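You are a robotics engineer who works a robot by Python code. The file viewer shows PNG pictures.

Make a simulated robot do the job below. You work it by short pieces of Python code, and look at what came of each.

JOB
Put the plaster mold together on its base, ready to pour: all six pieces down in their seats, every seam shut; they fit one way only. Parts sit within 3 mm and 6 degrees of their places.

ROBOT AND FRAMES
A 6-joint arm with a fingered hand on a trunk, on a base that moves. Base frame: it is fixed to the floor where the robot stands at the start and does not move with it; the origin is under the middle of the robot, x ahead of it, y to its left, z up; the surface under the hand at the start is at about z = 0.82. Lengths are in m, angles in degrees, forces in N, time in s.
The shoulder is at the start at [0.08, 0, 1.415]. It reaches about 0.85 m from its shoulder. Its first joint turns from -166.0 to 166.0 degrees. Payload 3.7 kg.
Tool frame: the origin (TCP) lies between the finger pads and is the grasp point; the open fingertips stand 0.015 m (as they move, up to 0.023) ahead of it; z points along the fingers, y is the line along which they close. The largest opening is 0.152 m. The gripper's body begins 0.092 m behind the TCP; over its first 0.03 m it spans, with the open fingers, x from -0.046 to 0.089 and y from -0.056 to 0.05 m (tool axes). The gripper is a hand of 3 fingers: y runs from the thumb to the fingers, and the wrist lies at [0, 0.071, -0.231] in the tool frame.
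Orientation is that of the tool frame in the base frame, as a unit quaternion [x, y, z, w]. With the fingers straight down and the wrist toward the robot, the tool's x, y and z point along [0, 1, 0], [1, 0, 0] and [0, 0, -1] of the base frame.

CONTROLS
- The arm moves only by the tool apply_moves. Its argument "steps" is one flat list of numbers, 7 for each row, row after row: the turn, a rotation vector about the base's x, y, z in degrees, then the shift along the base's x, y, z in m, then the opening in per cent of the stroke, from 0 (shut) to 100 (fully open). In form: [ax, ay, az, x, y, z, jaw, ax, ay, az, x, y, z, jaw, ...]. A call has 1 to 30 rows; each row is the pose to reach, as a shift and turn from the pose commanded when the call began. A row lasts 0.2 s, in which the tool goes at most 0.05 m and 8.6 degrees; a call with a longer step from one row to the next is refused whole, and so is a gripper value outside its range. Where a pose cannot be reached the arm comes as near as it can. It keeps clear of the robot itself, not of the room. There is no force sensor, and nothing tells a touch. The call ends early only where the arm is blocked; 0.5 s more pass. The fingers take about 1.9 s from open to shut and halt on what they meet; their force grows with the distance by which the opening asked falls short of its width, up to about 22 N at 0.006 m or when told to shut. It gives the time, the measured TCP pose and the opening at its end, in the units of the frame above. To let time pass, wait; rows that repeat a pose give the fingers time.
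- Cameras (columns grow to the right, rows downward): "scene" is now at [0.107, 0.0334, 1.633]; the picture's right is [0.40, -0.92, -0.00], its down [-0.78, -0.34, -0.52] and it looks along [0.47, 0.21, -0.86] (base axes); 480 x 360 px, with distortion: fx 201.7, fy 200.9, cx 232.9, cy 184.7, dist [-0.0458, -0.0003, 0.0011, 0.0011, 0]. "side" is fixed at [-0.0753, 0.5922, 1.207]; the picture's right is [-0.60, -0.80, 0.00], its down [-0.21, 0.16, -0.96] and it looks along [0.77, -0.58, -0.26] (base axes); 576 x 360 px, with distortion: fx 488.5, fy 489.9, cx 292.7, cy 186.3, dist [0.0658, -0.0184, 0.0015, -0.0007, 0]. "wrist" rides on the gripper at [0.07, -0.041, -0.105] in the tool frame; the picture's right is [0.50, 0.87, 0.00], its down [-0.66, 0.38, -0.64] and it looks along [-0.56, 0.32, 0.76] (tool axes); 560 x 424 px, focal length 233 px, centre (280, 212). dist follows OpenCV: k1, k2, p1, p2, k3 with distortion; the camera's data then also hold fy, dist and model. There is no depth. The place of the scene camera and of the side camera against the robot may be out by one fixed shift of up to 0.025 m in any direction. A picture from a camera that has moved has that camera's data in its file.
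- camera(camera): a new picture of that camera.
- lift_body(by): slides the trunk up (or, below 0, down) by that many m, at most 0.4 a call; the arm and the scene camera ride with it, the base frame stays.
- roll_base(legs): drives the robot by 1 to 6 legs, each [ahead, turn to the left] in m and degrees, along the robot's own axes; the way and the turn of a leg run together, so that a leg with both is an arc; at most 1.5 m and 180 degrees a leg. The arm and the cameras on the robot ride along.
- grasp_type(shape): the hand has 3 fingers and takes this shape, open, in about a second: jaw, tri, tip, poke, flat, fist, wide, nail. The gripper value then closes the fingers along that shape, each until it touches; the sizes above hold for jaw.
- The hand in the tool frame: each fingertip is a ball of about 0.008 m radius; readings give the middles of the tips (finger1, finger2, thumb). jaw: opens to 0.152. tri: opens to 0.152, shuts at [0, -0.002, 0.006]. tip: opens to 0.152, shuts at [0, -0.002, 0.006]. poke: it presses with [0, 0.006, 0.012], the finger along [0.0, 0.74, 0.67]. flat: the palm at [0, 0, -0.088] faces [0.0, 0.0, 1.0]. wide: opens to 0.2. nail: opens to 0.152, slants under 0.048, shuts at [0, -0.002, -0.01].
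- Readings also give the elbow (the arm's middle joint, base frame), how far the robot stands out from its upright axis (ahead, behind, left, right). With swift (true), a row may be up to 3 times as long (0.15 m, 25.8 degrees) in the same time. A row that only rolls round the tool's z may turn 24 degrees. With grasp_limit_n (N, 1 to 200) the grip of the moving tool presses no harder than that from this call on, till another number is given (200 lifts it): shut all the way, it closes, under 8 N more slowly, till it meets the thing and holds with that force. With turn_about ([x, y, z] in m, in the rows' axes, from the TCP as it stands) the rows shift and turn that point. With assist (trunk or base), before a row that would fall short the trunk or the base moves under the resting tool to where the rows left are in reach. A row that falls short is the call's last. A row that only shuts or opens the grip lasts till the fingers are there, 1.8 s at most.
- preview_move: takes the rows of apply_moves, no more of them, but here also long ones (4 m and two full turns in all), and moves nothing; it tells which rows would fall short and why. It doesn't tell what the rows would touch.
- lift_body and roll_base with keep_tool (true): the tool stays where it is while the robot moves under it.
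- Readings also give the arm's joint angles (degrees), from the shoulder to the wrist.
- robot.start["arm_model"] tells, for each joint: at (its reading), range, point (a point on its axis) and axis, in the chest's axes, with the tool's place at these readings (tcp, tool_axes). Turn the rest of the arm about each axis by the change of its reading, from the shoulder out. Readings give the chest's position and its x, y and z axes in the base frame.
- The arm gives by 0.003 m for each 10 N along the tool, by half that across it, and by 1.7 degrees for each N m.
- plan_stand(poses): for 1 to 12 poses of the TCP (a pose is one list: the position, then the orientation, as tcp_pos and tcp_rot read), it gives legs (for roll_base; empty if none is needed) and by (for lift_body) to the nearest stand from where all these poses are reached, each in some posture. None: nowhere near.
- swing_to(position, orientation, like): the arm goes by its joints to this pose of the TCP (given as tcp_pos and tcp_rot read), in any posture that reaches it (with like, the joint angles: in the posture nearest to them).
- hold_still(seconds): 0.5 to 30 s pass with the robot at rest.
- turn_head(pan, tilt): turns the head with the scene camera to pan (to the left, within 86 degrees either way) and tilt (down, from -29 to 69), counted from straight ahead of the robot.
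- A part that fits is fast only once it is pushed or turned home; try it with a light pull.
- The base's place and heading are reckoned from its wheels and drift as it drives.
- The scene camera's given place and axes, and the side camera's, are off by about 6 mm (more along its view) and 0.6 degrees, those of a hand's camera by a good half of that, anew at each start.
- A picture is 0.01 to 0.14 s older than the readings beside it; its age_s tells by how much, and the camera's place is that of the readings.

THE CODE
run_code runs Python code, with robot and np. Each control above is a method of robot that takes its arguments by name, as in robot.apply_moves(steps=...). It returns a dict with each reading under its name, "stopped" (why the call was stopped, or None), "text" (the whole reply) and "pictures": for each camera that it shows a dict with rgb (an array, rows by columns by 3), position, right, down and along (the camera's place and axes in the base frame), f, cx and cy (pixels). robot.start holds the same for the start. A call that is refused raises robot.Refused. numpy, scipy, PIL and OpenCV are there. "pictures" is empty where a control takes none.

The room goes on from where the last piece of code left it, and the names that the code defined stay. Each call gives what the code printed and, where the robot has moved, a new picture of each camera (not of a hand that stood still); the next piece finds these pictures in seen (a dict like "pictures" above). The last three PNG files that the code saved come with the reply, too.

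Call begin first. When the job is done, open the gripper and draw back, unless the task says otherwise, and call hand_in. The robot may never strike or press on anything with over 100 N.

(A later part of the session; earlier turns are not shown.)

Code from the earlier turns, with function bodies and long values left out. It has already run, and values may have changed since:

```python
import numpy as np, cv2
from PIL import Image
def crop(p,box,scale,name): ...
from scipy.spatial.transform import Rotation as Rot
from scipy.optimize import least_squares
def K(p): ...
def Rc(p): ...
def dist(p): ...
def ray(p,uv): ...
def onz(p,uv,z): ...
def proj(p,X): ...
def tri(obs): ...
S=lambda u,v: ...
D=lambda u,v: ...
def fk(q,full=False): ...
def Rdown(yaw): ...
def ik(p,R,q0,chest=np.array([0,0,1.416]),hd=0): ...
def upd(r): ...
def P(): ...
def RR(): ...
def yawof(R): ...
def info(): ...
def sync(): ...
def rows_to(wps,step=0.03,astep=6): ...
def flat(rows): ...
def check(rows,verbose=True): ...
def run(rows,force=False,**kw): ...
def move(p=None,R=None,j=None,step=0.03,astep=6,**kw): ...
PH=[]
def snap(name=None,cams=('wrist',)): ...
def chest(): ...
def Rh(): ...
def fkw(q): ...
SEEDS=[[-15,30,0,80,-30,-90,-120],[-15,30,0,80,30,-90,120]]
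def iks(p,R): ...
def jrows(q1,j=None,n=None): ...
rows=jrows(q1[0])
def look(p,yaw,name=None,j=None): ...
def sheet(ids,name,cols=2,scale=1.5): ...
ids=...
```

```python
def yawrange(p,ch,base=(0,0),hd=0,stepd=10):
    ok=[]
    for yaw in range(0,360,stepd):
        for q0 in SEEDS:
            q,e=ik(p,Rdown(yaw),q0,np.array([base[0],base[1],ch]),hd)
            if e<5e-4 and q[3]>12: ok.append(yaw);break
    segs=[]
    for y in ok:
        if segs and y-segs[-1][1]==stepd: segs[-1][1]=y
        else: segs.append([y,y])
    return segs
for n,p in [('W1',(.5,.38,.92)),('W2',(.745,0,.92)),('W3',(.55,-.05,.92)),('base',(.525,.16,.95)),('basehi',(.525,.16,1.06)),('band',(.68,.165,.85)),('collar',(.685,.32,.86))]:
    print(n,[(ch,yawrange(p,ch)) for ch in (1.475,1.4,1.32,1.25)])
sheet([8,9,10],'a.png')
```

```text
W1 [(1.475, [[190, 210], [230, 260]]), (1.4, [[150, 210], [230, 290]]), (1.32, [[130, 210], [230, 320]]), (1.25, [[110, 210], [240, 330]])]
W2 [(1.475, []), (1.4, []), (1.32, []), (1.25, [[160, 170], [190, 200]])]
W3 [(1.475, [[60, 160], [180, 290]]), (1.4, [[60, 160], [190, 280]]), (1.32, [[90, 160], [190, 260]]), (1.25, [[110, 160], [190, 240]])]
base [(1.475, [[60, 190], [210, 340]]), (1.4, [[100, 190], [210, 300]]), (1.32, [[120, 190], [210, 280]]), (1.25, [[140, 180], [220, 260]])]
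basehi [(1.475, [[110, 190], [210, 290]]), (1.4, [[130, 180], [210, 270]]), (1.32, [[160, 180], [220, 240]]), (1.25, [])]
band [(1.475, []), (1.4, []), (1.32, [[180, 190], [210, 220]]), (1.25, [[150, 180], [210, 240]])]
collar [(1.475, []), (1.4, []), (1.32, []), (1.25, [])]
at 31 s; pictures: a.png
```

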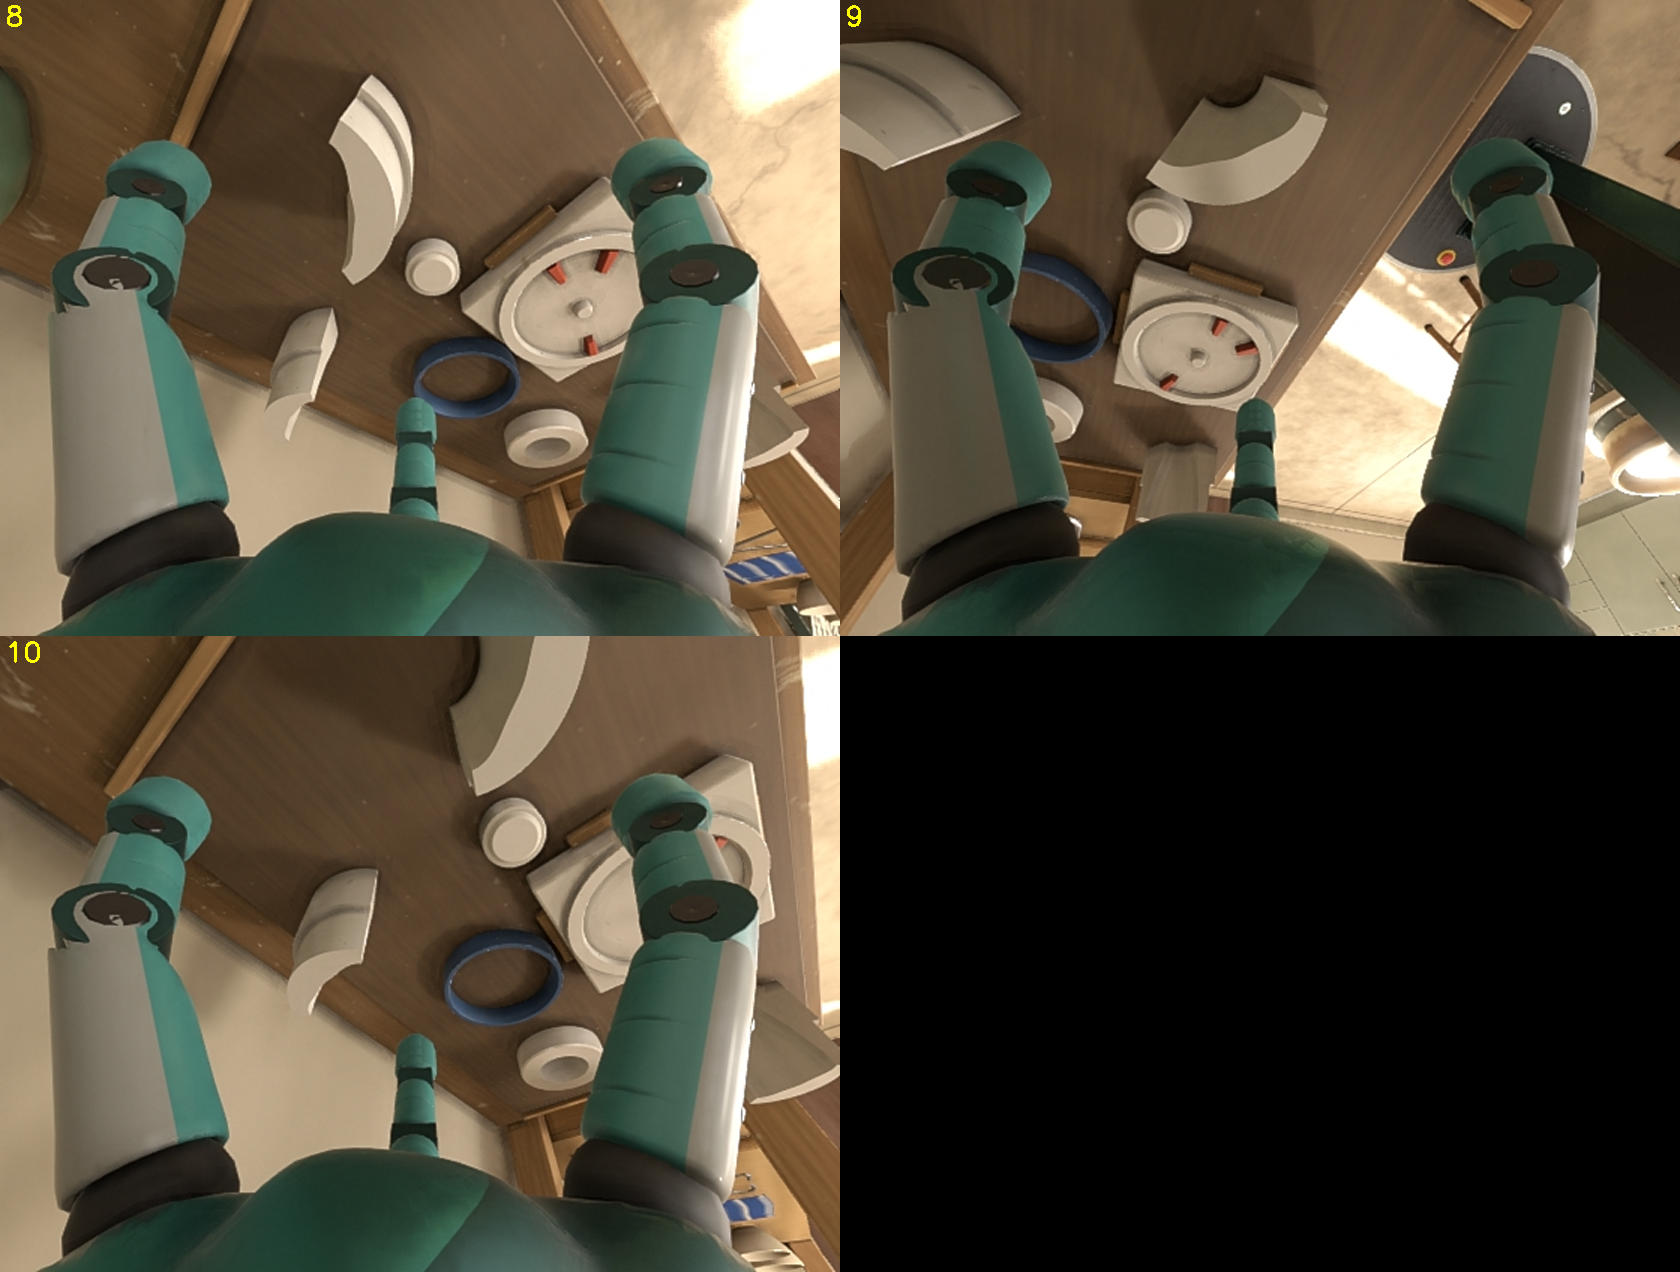

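```python
W=[p for p in PH if p['cam']=='wrist']
hs=np.array([p['tR'].T@(p['position']-p['tp']) for p in W]);print(hs.mean(0),hs.std(0))
rs=Rot.from_matrix([p['tR'].T@Rc(p) for p in W]);HR0=rs.mean().as_matrix();print(HR0,np.degrees((rs*rs.mean().inv()).magnitude()))
HT0=hs.mean(0)
def zoom(i,box,scale,name,pts=None,lines=None,grid=20,gamma=1):
    rgb=PH[i]['rgb'] if np.isscalar(i) else i['rgb']
    x0,y0,x1,y1=[int(v) for v in box]
    M=np.array([[scale,0,(-x0)*scale],[0,scale,(-y0)*scale]],float)
    im=cv2.warpAffine(rgb,M,(int((x1-x0)*scale),int((y1-y0)*scale)),flags=cv2.INTER_CUBIC)
    if gamma!=1: im=(255*(im/255.)**gamma).astype(np.uint8)
    if grid:
        for x in range((x0//grid+1)*grid,x1,grid): cv2.line(im,(int((x-x0)*scale),0),(int((x-x0)*scale),8),(255,255,0));cv2.putText(im,str(x),(int((x-x0)*scale)-12,20),0,.4,(255,255,0))
        for y in range((y0//grid+1)*grid,y1,grid): cv2.line(im,(0,int((y-y0)*scale)),(8,int((y-y0)*scale)),(255,255,0));cv2.putText(im,str(y),(10,int((y-y0)*scale)+4),0,.4,(255,255,0))
    for k,L in enumerate(lines or []):
        col=[(0,255,0),(255,0,255),(0,255,255),(255,128,0)][k%4]
        for u,v in L:
            if abs(u)<5000 and abs(v)<5000: cv2.circle(im,(int(round((u-x0)*scale)),int(round((v-y0)*scale))),1,col,-1)
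    if name: Image.fromarray(im).save(name)
    return im
zoom(6,(90,0,360,240),5,'a.png');zoom(7,(130,10,400,260),5,'b.png');zoom(5,(120,0,400,240),5,'c.png')
```

```text
[ 0.0694 -0.0411 -0.1056] [0.001  0.0009 0.0008]
[[ 0.5003 -0.6628 -0.5571]
 [ 0.8659  0.3827  0.3222]
 [-0.0004 -0.6436  0.7654]] [0.0633 0.1121 0.1304 0.2155 0.1446 0.1001 0.0587 0.1603 0.1098 0.1119 0.171 ]
at 31 s; pictures: a.png, b.png, c.png
```

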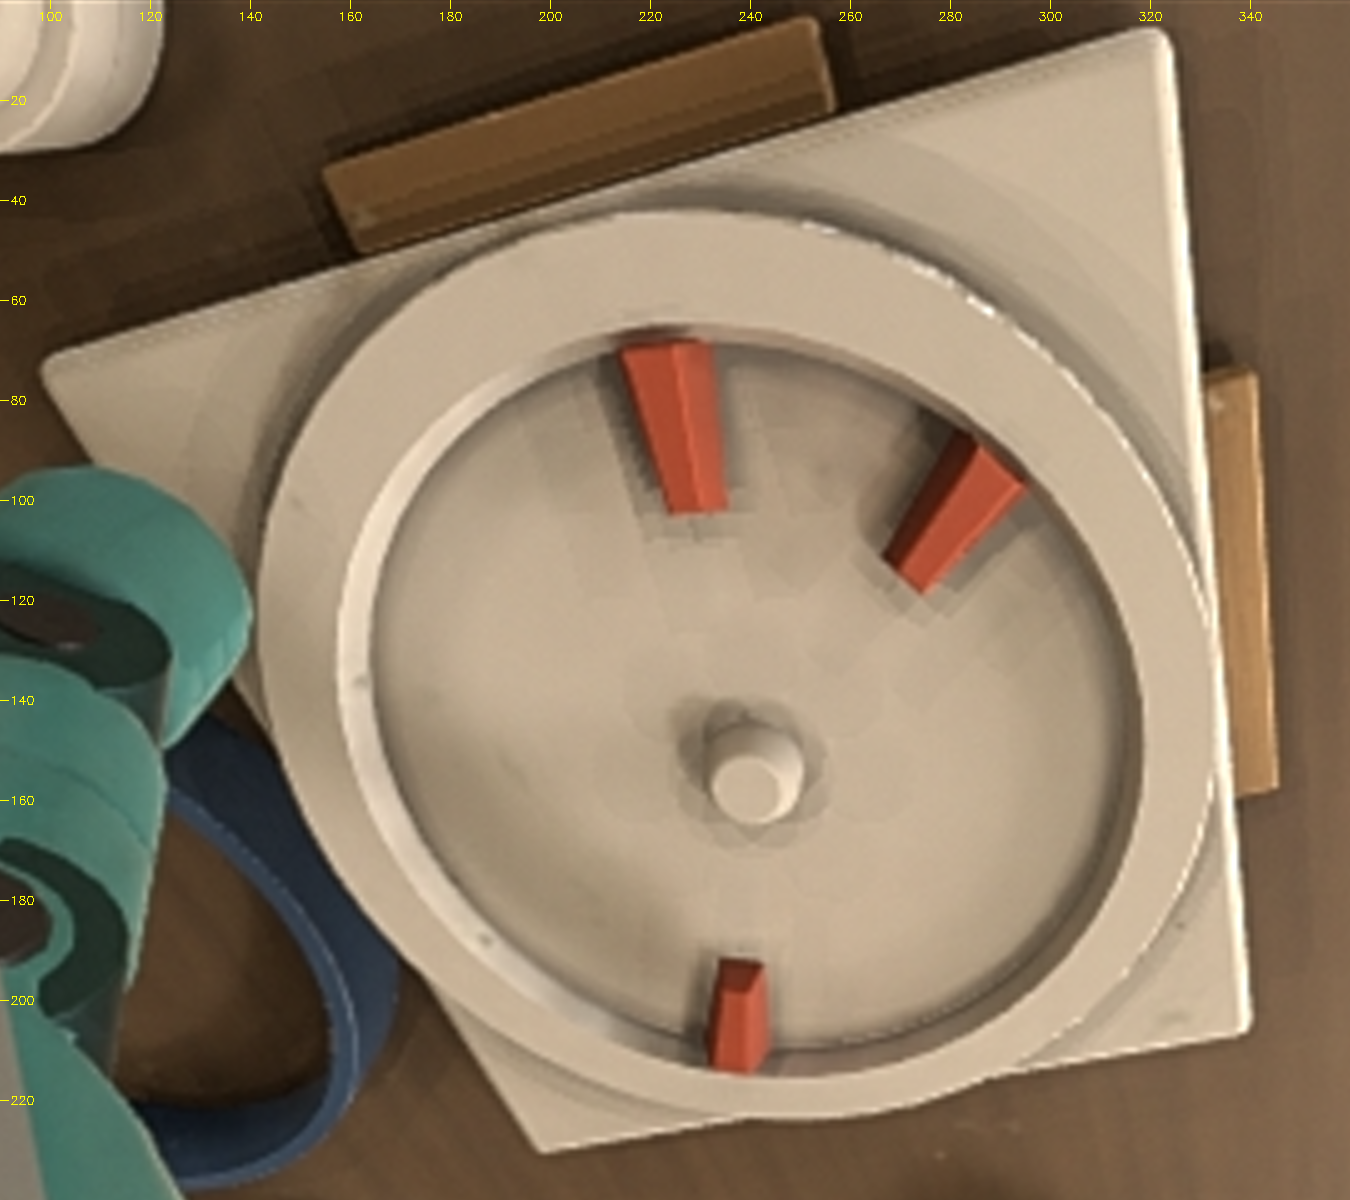

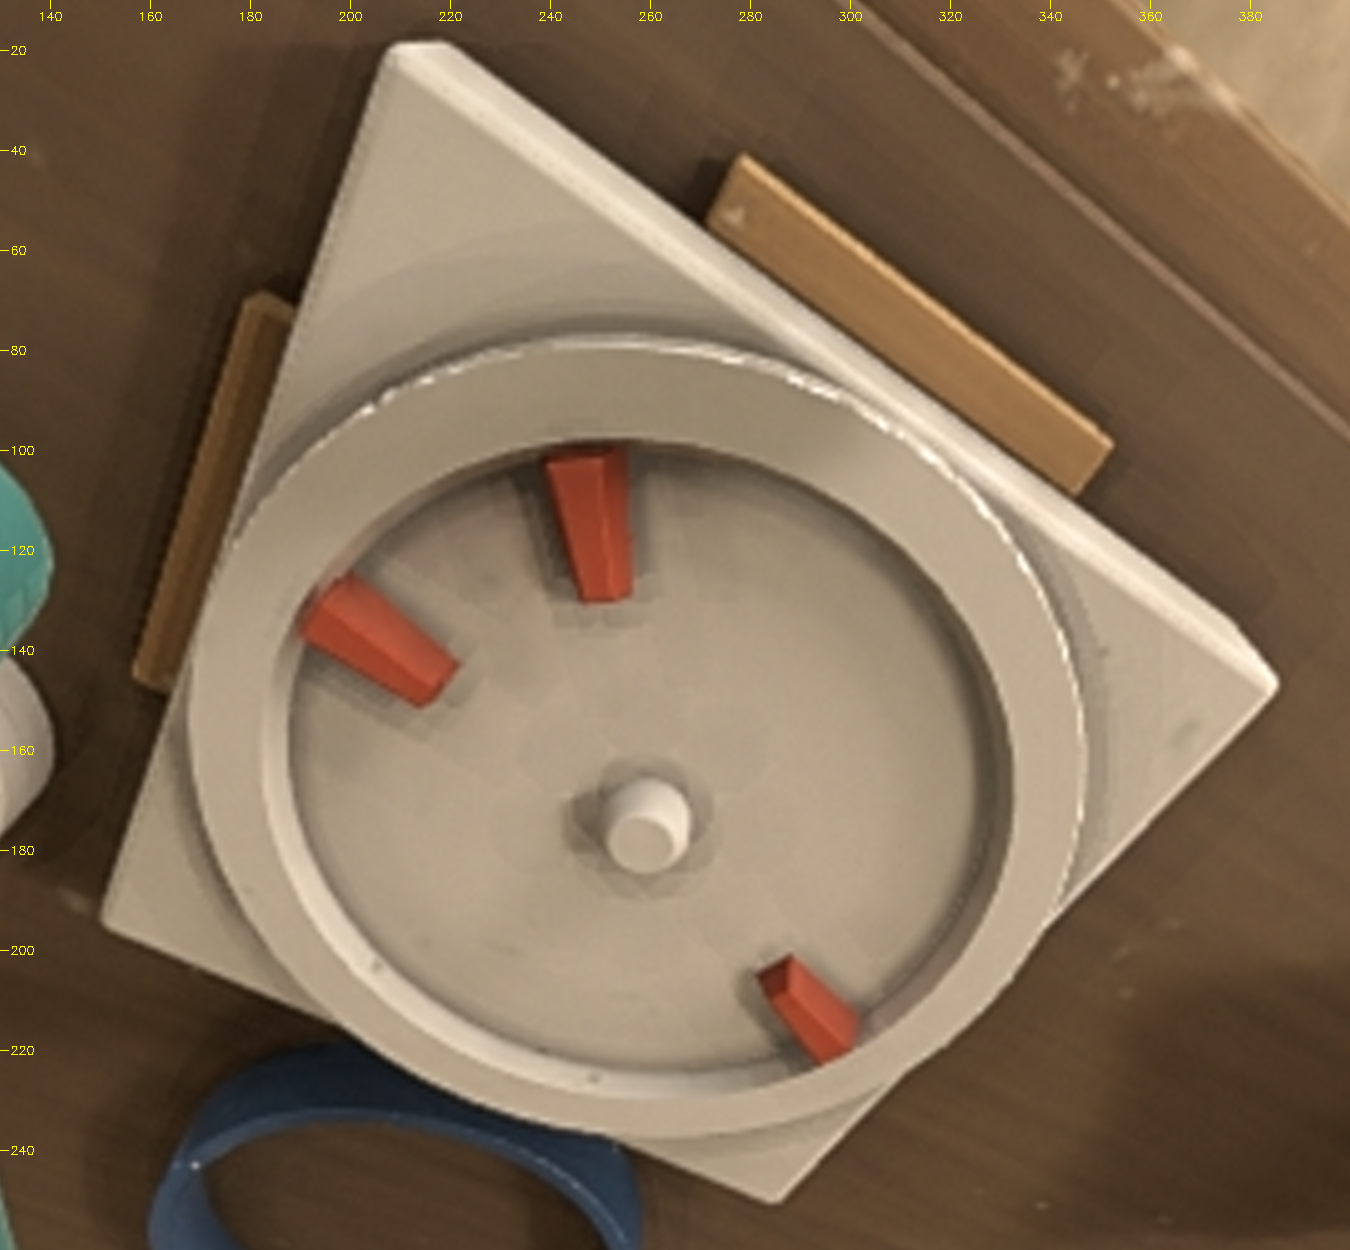

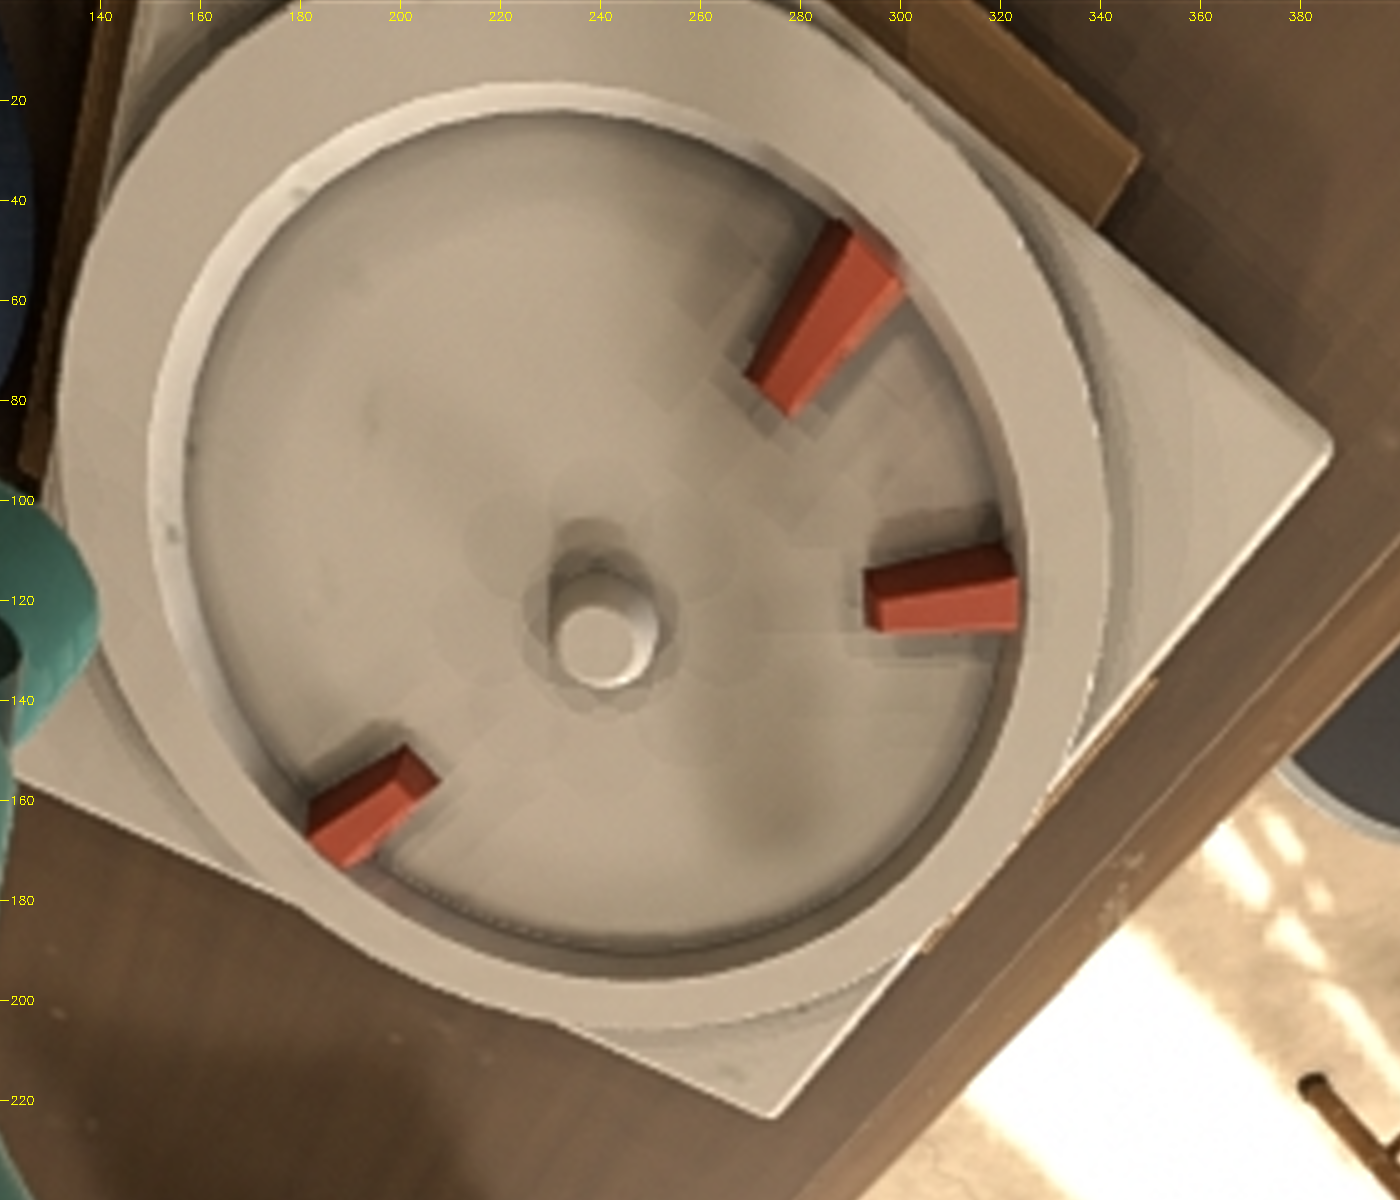

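```python
def redblobs(rgb):
    f=rgb.astype(float);m=((f[...,0]-f[...,1])/(f[...,0]+10)>0.42)&(f[...,0]>70)&((f[...,1]-f[...,2])<35)
    n,l,st,c=cv2.connectedComponentsWithStats(m.astype(np.uint8));return [(c[k],st[k,4]) for k in range(1,n) if st[k,4]>25]
Z=lambda box,sc:(lambda u,v:np.array([box[0]+u/sc,box[1]+v/sc]))
z6=Z((90,0),5);z7=Z((130,10),5);z5=Z((120,0),5)
OBS=[(6,'c4',z6(38,365)),(6,'c2',z6(1168,25)),(6,'c1',z6(1252,1032)),(6,'c3',z6(538,1155)),(6,'pin',z6(747,790)),
(7,'c2',z7(393,42)),(7,'c1',z7(1282,685)),(7,'c3',z7(777,1205)),(7,'c4',z7(98,922)),(7,'pin',z7(641,845)),
(5,'c2',z5(1338,450)),(5,'c1',z5(772,1122)),(5,'pin',z5(594,644))]
X={}
for n in ('c1','c2','c3','c4','pin'):
    X[n],e=tri([(PH[i],uv) for i,m,uv in OBS if m==n]);print(n,X[n],np.round(e,1).tolist())
kk=onz(PH[6],[z6(735,1015),z6(675,425),z6(950,510)],X['pin'][2]-.005)
for n,k in zip(('kA','kB','kC'),kk): X[n]=k
for i in range(1,10):
    for c,a in redblobs(PH[i]['rgb']):
        for n in ('kA','kB','kC'):
            if np.linalg.norm(proj(PH[i],X[n])[0]-c)<8: OBS.append((i,n,c))
for n in ('kA','kB','kC'):
    X[n],e=tri([(PH[i],uv) for i,m,uv in OBS if m==n]);print(n,X[n],np.round(e,1).tolist())
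for p in PH: print(p['tp'],p['position']-Rc(p)@HR0.T@np.array([.07,-.041,-.105])-p['tp'])
```

```text
c1 [0.4845 0.2397 0.8535] [[0.5, -0.0], [0.5, 1.3], [0.4, -0.9]]
c2 [0.479  0.084  0.8556] [[1.3, 0.2], [2.2, 3.4], [2.3, -2.4]]
c3 [0.6405 0.2335 0.8536] [[0.2, -0.6], [0.1, 0.6]]
c4 [0.6304 0.0776 0.8585] [[0.4, -1.8], [0.6, 1.1]]
pin [0.5593 0.1581 0.8661] [[0.7, -0.0], [0.9, 1.6], [1.1, -1.9]]
kA [0.5804 0.2055 0.8599] [[0.5, 0.8], [0.8, 0.3], [-0.4, 0.4], [1.7, -1.9], [0.4, -1.3], [1.1, -0.2], [0.6, 0.9], [-0.2, 1.7], [0.2, -1.0]]
kB [0.55   0.1068 0.8609] [[0.6, 0.8], [0.8, 1.1], [0.1, 1.5], [2.6, -2.3], [1.6, -2.1], [1.1, 0.8], [1.7, 2.5], [-0.8, 1.8], [1.7, -1.6]]
kC [0.5163 0.1287 0.8578] [[0.6, 0.8], [0.8, 0.5], [0.5, 1.1], [2.3, -2.4], [1.4, -2.6], [1.4, -0.4], [2.1, 1.8], [-1.2, 1.1]]
[0.6099 0.0173 1.1058] [0.0015 0.001  0.0019]
[0.5215 0.1201 1.0823] [0.0003 0.0001 0.0002]
[0.5254 0.16   1.    ] [0.0013 0.0004 0.0002]
[0.5246 0.1603 0.991 ] [0.0016 0.0015 0.0012]
[0.5253 0.1597 0.9919] [-0.0001  0.0001  0.0011]
[0.5234 0.1607 0.9327] [ 0.0006 -0.0013 -0.0005]
[0.524  0.1608 0.9324] [ 0.0019 -0.0003  0.0002]
[0.5245 0.1599 0.9317] [0.0013 0.0002 0.0017]
[ 0.5599 -0.0306  1.0022] [ 0.0006 -0.0008 -0.0003]
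[ 0.5598 -0.03    1.0019] [ 0.0003 -0.0005  0.0005]
[ 0.6589 -0.0302  1.0023] [0.0016 0.0003 0.0001]
at 31 s; pictures: none, as the robot has not moved
```

```python
HTn=np.array([.07,-.041,-.105])
HE=np.zeros(6)
def cam(p,he=None,dp=None,src='cam'):
    he=HE if he is None else he
    if p['cam']!='wrist': return p
    Rt=Rc(p)@HR0.T
    tp=p['position']-Rt@HTn if src=='cam' else (p['tp'] if src=='tcp' else 0.5*(p['position']-Rt@HTn+p['tp']))
    if src=='tcp': Rt=p['tR']
    if dp is not None: tp=tp+dp[:3];Rt=Rot.from_rotvec(dp[3:]).as_matrix()@Rt
    R=Rt@HR0@Rot.from_rotvec(he[3:]).as_matrix()
    return dict(position=tp+Rt@(HTn+he[:3]),right=R[:,0],down=R[:,1],along=R[:,2],f=p['f'],cx=p['cx'],cy=p['cy'],rgb=p['rgb'],R=R)
def fproj(c,Xs):
    Xs=np.atleast_2d(Xs)
    if 'R' not in c: return proj(c,Xs)
    d=(Xs-c['position'])@c['R'];return d[:,:2]/d[:,2:]*c['f']+[c['cx'],c['cy']]
names=list(X)
for src in('cam','tcp','mix'):
  for free in (0,1):
    def f(x):
        he=x[:6];pts=x[8:].reshape(-1,3);cs={i:cam(PH[i],he,src=src) for i in set(o[0] for o in OBS)}
        for c in cs.values(): c['cx']+=x[6];c['cy']+=x[6];c['f']*=1+x[7]
        r=[fproj(cs[i],pts[names.index(n)])[0]-uv for i,n,uv in OBS]
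        return np.r_[np.concatenate(r),he[:3]/.004*.5,he[3:]/np.radians(.4)*.5,x[6]*(1 if free else 1000),x[7]*(30 if free else 1e5)]
    r=least_squares(f,np.r_[np.zeros(8),np.concatenate([X[n] for n in names])],x_scale=.01)
    print(src,free,'rms',np.sqrt(np.mean(r.fun[:-8]**2)),r.x[:3],np.degrees(r.x[3:6]),r.x[6:8]);print(r.x[8:].reshape(-1,3)[[0,1,4]])
```

```text
cam 0 rms 0.4384174018517124 [ 0.0003  0.0024 -0.001 ] [-0.0356  0.045   0.2887] [-0. -0.]
[[0.4832 0.239  0.8578]
 [0.4773 0.0857 0.8588]
 [0.5569 0.1587 0.8688]]
cam 1 rms 0.4379208496589299 [ 0.0002  0.0024 -0.001 ] [-0.0242  0.0246  0.2845] [-0.1223 -0.001 ]
[[0.4832 0.2389 0.8581]
 [0.4774 0.0858 0.8591]
 [0.5568 0.1587 0.8691]]
tcp 0 rms 0.4144010019838208 [-0.0006  0.0023  0.0006] [-0.2799  0.4775  0.1271] [-0.  0.]
[[0.4816 0.2373 0.8604]
 [0.4767 0.0875 0.8607]
 [0.5546 0.1601 0.8692]]
tcp 1 rms 0.41409685943106833 [-0.0007  0.0024  0.0006] [-0.2432  0.4377  0.1178] [-0.2102 -0.0004]
[[0.4816 0.2372 0.8607]
 [0.4767 0.0875 0.8608]
 [0.5546 0.1601 0.8693]]
mix 0 rms 0.2936206541657837 [-0.0002  0.0025  0.    ] [-0.1376  0.2668  0.1989] [-0. -0.]
[[0.4823 0.2382 0.859 ]
 [0.4769 0.0867 0.8594]
 [0.5556 0.1595 0.8687]]
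mix 1 rms 0.292589466550406 [-0.0004  0.0025  0.0001] [-0.1302  0.2439  0.1946] [-0.1486 -0.0016]
[[0.4823 0.238  0.8595]
 [0.477  0.0867 0.8598]
 [0.5556 0.1595 0.8691]]
at 31 s; pictures: none, as the robot has not moved
```

```python
HE=np.r_[-0.0002,0.0025,0.0,np.radians([-0.1376,0.2668,0.1989])]
cam.__defaults__=(None,None,'mix')
zoom(9,(180,30,350,190),7,'a.png');zoom(8,(170,35,330,300),5,'b.png');zoom(0,(155,45,345,235),7,'c.png')
```

```text
at 31 s; pictures: a.png, b.png, c.png
```

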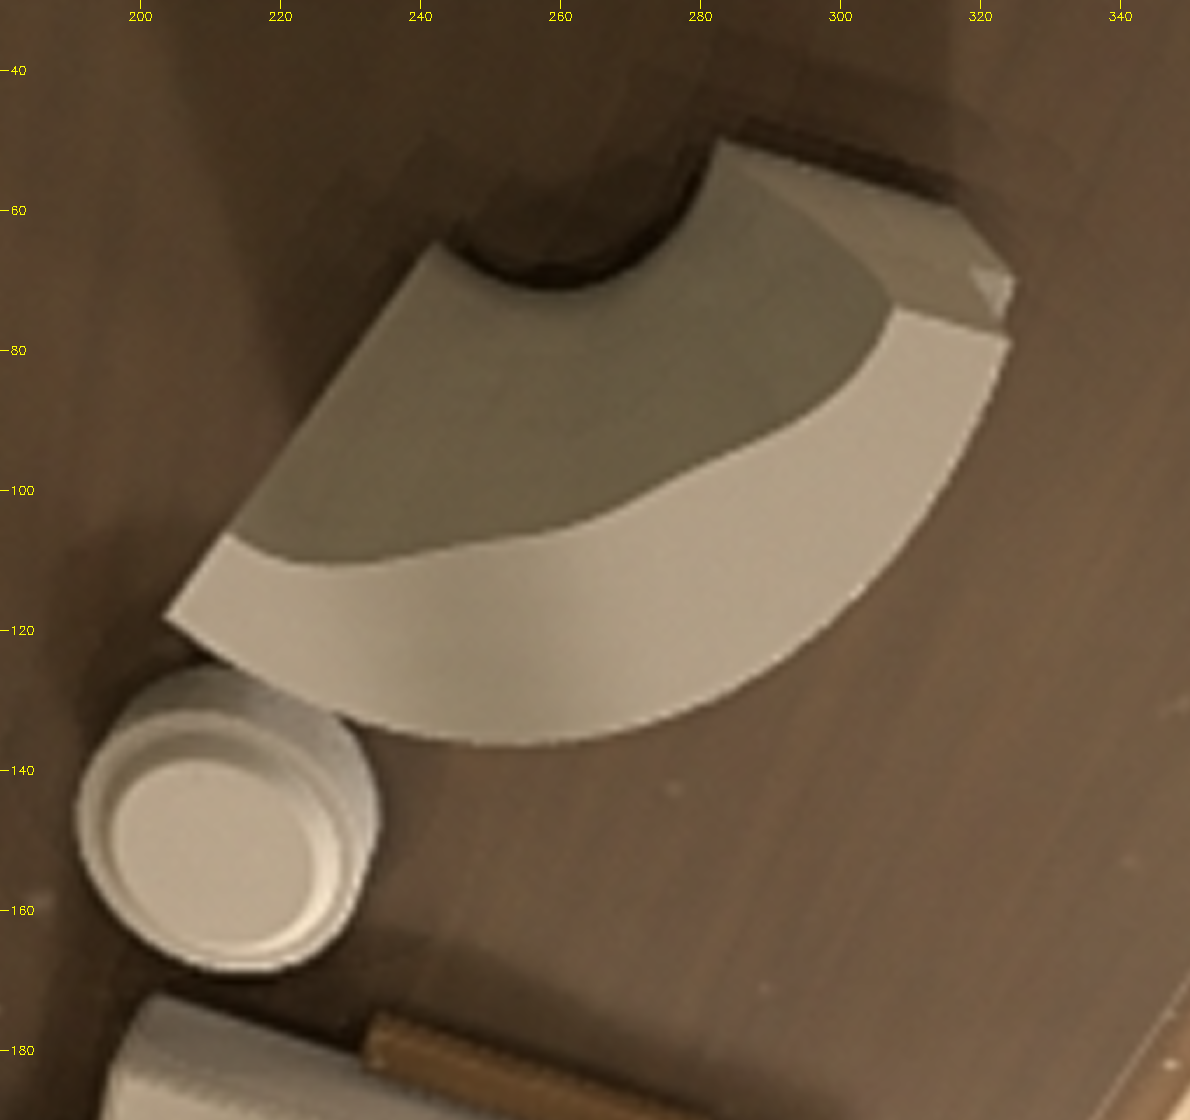

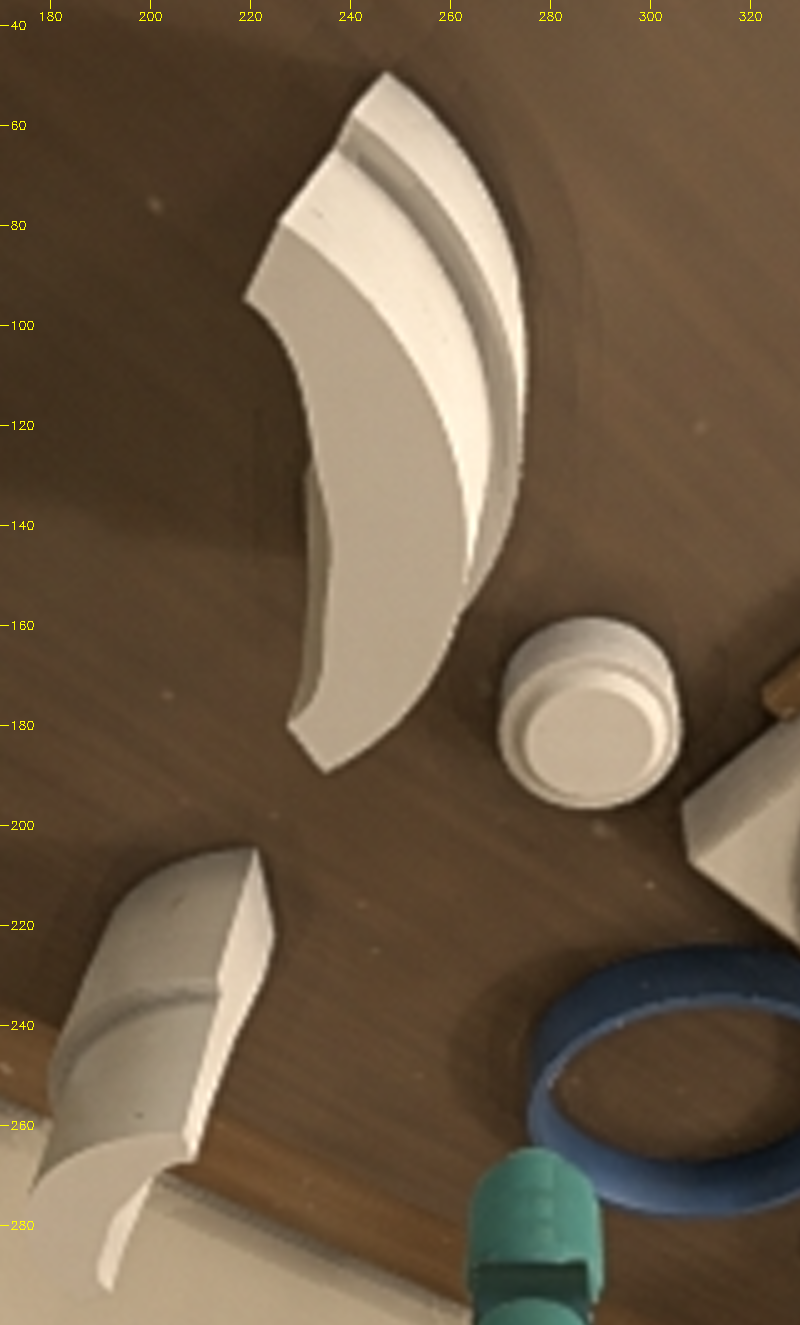

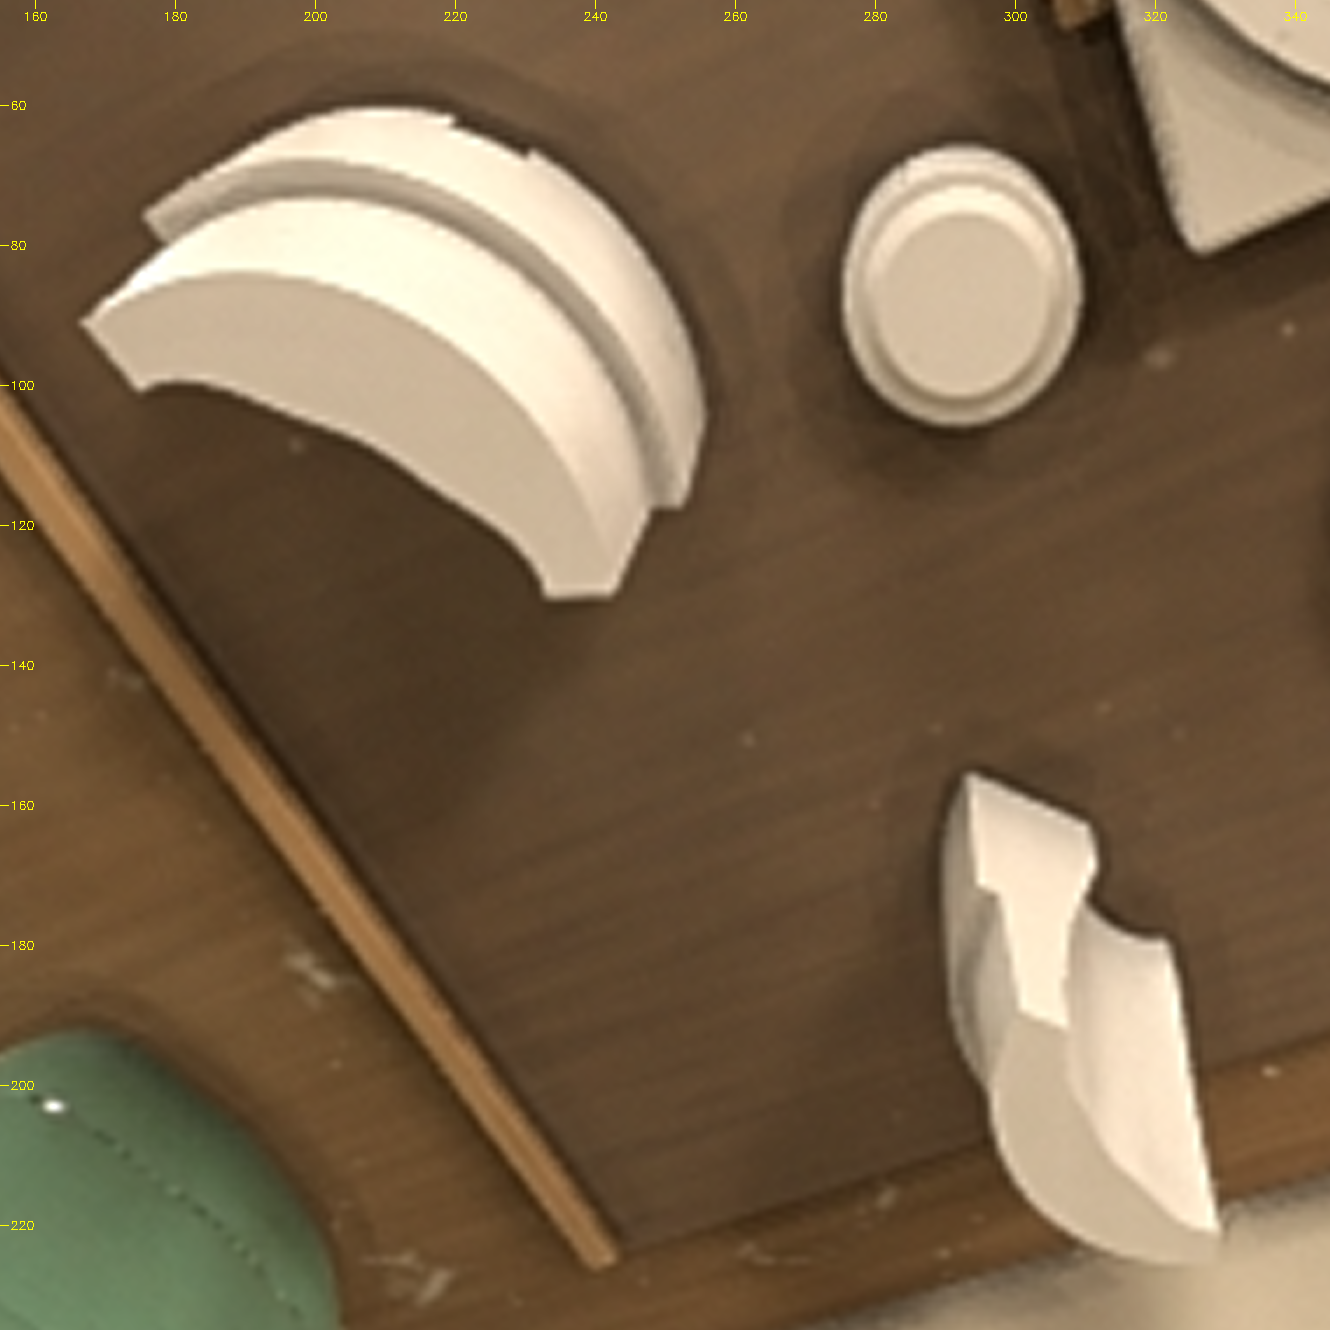

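```python
# shape: z0,Ht,Hs,Rt,Ru,Rl,Rb,rt,rb
SH=np.array([.835,.1,.05,.05,.053,.06,.06,.04,.021])
def wpt(w,sh,n):
    cx,cy,th,h=w[:4];z0,Ht,Hs,Rt,Ru,Rl,Rb,rt,rb=sh
    a=np.radians(th+(h if n[-1]=='p' else -h))
    r,z={'to':(Rt,Ht),'ti':(rt,Ht),'so':(Rl,Hs),'si':(Ru,Hs),'bo':(Rb,0),'bi':(rb,0)}[n[:2]]
    return np.array([cx+r*np.cos(a),cy+r*np.sin(a),z0+z])
z9=Z((180,30),7);z8=Z((170,35),5);z0_=Z((155,45),7)
O3=[(9,n,z9(*uv)) for n,uv in dict(top=(1012,341),tip=(896,305),tom=(163,615),tim=(228,533),bip=(718,138),bim=(438,240),bop=(958,207),sop=(1016,277),sip=(970,266)).items()]
O3+=[(8,n,z8(*uv)) for n,uv in dict(top=(281,222),tip=(244,298),tim=(287,724),tom=(326,772),bop=(387,70),sop=(353,113),sip=(336,149)).items()]
O3+=[(0,n,z0_(*uv)) for n,uv in dict(top=(80,322),tip=(137,391),tim=(546,599),tom=(615,595),sop=(143,216),som=(683,507),sim=(650,508)).items()]
O2=[(0,n,z0_(*uv)) for n,uv in dict(bom=(967,772),bim=(1088,823),som=(977,884),sim=(998,888),tom=(1020,1012),tim=(1068,1027),bip=(1168,940),tip=(1220,1235)).items()]
O2+=[(8,n,z8(*uv)) for n,uv in dict(bom=(256,847),bim=(275,935),som=(218,982),tom=(184,1135),tim=(195,1162),tip=(112,1291)).items()]
arc3=[(9,z9(*u)) for u in [(520,745),(800,655),(930,505),(350,720)]]
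def f(x):
    sh=x[:9];w3=x[9:13];w2=x[13:17]
    r=[fproj(cam(PH[i]),wpt(w3,sh,n))[0]-uv for i,n,uv in O3]+[fproj(cam(PH[i]),wpt(w2,sh,n))[0]-uv for i,n,uv in O2]
    for i,uv in arc3:
        q=onz(cam(PH[i]),[uv],sh[0]+sh[1])[0];r.append([(np.linalg.norm(q[:2]-w3[:2])-sh[3])*1400])
    return np.concatenate(r)
r=least_squares(f,np.r_[SH,.61,-.08,140,60,.78,.04,270,60],x_scale=[.01]*9+[.01,.01,10,10]*2)
SH=r.x[:9];w3=r.x[9:13];w2=r.x[13:17];print(SH,w3,w2,np.sqrt(np.mean(r.fun**2)));print(np.round(r.fun,1))
nn=onz(cam(PH[0]),[z0_(455,117),z0_(532,148)],SH[0]);print(nn,np.linalg.norm(nn[:,:2]-w3[:2],axis=1),np.degrees(np.arctan2(nn[:,1]-w3[1],nn[:,0]-w3[0]))-w3[2])
```

```text
[0.8296 0.101  0.056  0.0519 0.054  0.0597 0.0601 0.0402 0.0245] [  0.5968  -0.0802 126.3247  60.1523] [  0.769    0.0321 279.6119  59.9243] 0.3627604963952542
[ 0.1 -0.6  0.  -0.   0.2 -0.1 -0.3 -0.6 -0.2 -0.  -0.4 -0.1 -0.1  0.  -0.  -0.2  0.  -0.5  0.7 -0.2  0.9  0.4  0.5  0.5  0.   0.6  0.2  0.1 -0.2
  0.2  0.  -0.1  0.  -0.2  0.1 -0.3  0.  -0.5 -0.3 -0.1 -0.5 -0.3 -0.3 -0.2  0.3 -0.3 -0.5 -0.2 -0.4  0.2 -0.1  0.1 -0.   0.8 -0.  -0.3  0.1  0.3
 -0.8 -0.2 -0.2 -0.8  0.2  0.4 -0.1  0.   0.1 -0.2  0.4  0.2  0.   0.7  0.1  0.9 -0.1  0.8 -0.5  0.3]
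[[ 0.5503 -0.0428  0.8296]
 [ 0.5613 -0.0318  0.8296]] [0.0596 0.06  ] [14.8306 -0.0293]
at 31 s; pictures: none, as the robot has not moved
```

```python
import time
def seedfor(rel):
    rel=(rel+180)%360-180
    return [0,45,0,45,-40*np.sin(np.radians(rel)),-100,-rel*.9]
t=time.time()
for z in (0.92,0.96,1.0,1.06):
    print('z',z)
    for d in (0.32,0.36,0.40,0.44,0.48,0.52):
        out=[]
        for rel in (0,20,40,60,80,100,130,160):
            q,e=ik([.08+d,0,z],Rdown(rel),seedfor(rel),np.array([0,0,1.478]))
            out.append('%3d/%4d'%(q[3],q[5]) if e<5e-4 else '   --   ')
        print(d,' '.join(out))
print(time.time()-t)
print(robot.plan_stand(poses=[[.77,0,.92]+list(Rot.from_matrix(Rdown(160)).as_quat()),[.715,.32,.86]+list(Rot.from_matrix(Rdown(160)).as_quat()),[.5556,.16,.95]+list(Rot.from_matrix(Rdown(60)).as_quat())])['text'])
```

```text
z 0.92
0.32    --       --       --       --     92/-111  97/ -99 104/ -80 108/ -64
0.36    --       --       --       --     83/-108  88/ -97  96/ -79 101/ -64
0.4    --       --       --     64/-113  72/-104  79/ -94  88/ -77  93/ -63
0.44  17/-107  25/-110  37/-110  47/-106  58/ -99  67/ -90  77/ -74  84/ -60
0.48    --       --       --       --     36/ -91  51/ -84  65/ -69  73/ -57
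0.52    --       --       --       --       --       --     48/ -63  59/ -51
z 0.96
0.32    --       --       --       --       --    105/-106 111/ -88 116/ -73
0.36    --       --       --       --     91/-114  96/-103 104/ -86 109/ -72
0.4    --       --       --       --     80/-111  87/-100  95/ -84 101/ -71
0.44    --       --       --       --     68/-107  76/ -97  86/ -81  92/ -68
0.48    --       --       --     38/-106  51/-100  62/ -92  74/ -77  81/ -65
0.52    --       --       --       --       --     42/ -84  60/ -72  69/ -60
z 1.0
0.32    --       --       --       --       --    111/-112 118/ -95 123/ -82
0.36    --       --       --       --       --    103/-109 111/ -93 116/ -81
0.4    --       --       --       --       --     94/-106 102/ -91 108/ -79
0.44    --       --       --       --     76/-113  83/-103  93/ -88  99/ -76
0.48   2/-106    --       --       --     61/-108  70/ -98  82/ -84  88/ -73
0.52    --       --       --       --     40/ -99  54/ -92  69/ -79  77/ -68
z 1.06
0.32    --       --       --       --       --       --    127/-106 132/ -95
0.36    --       --       --       --       --       --    119/-104 124/ -94
0.4    --       --       --       --       --       --    111/-101 116/ -91
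0.44    --       --       --       --       --     92/-111 101/ -97 107/ -88
0.48    --       --       --       --       --     80/-107  90/ -93  97/ -84
0.52    --       --     18/-114    --     54/-110  66/-101  78/ -88  86/ -79
8.374146461486816
legs: None
by: None
at 31 s; pictures: scene, wrist, side
```

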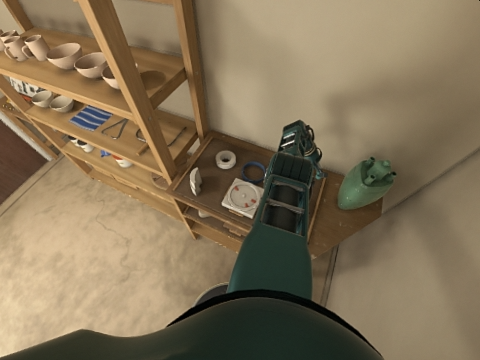

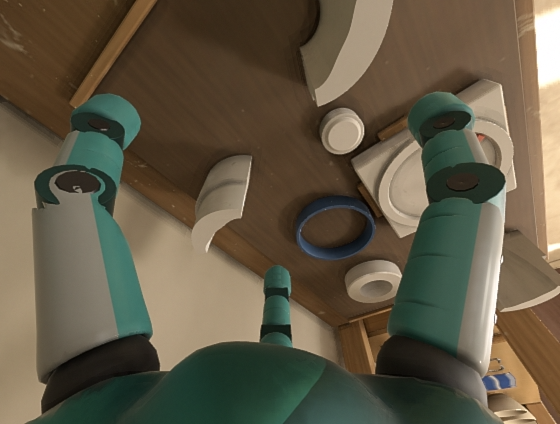

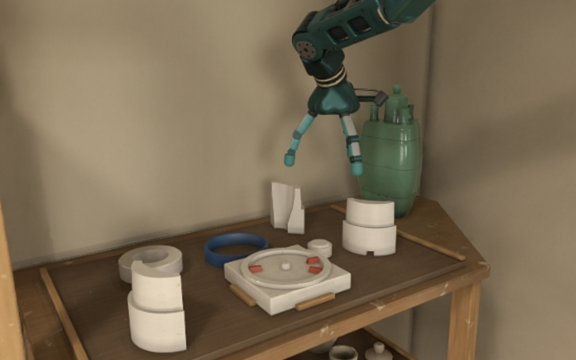

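```python
C=lambda i:cam(PH[i])
E,e=tri([(C(9),(404,171.5)),(C(4),(409,152)),(C(5),(416,159))]);print('estop',E,e)
print(onz(C(9),[(364,150),(375,175),(400,182),(440,165)],E[2]-.02))
print(onz(C(6),[(395,15),(420,35),(450,39),(490,28),(520,5)],E[2]-.02))
print('table edge',onz(C(2),[(360,0),(395,262)],.825),onz(C(9),[(480,0),(260,310)],.825))
zoom(2,(170,210,390,320),6,'a.png');zoom(4,(140,215,250,310),9,'b.png');zoom(1,(190,190,380,290),7,'c.png')
```

```text
estop [-0.0838  0.1879  0.2501] [array([ 0.0151, -0.0092]), array([-0.1753,  0.031 ]), array([ 0.1687, -0.0216])]
[[ 0.119   0.1673  0.2301]
 [ 0.0088  0.2516  0.2301]
 [-0.1179  0.2449  0.2301]
 [-0.223   0.1177  0.2301]]
[[ 0.2079  0.1623  0.2301]
 [ 0.1393  0.2244  0.2301]
 [ 0.0576  0.2556  0.2301]
 [-0.0428  0.2576  0.2301]
 [-0.1038  0.2256  0.2301]]
table edge [[0.4202 0.1105 0.825 ]
 [0.4412 0.5144 0.825 ]] [[ 0.4173 -0.1775  0.825 ]
 [ 0.4426  0.4284  0.825 ]]
at 31 s; pictures: a.png, b.png, c.png
```

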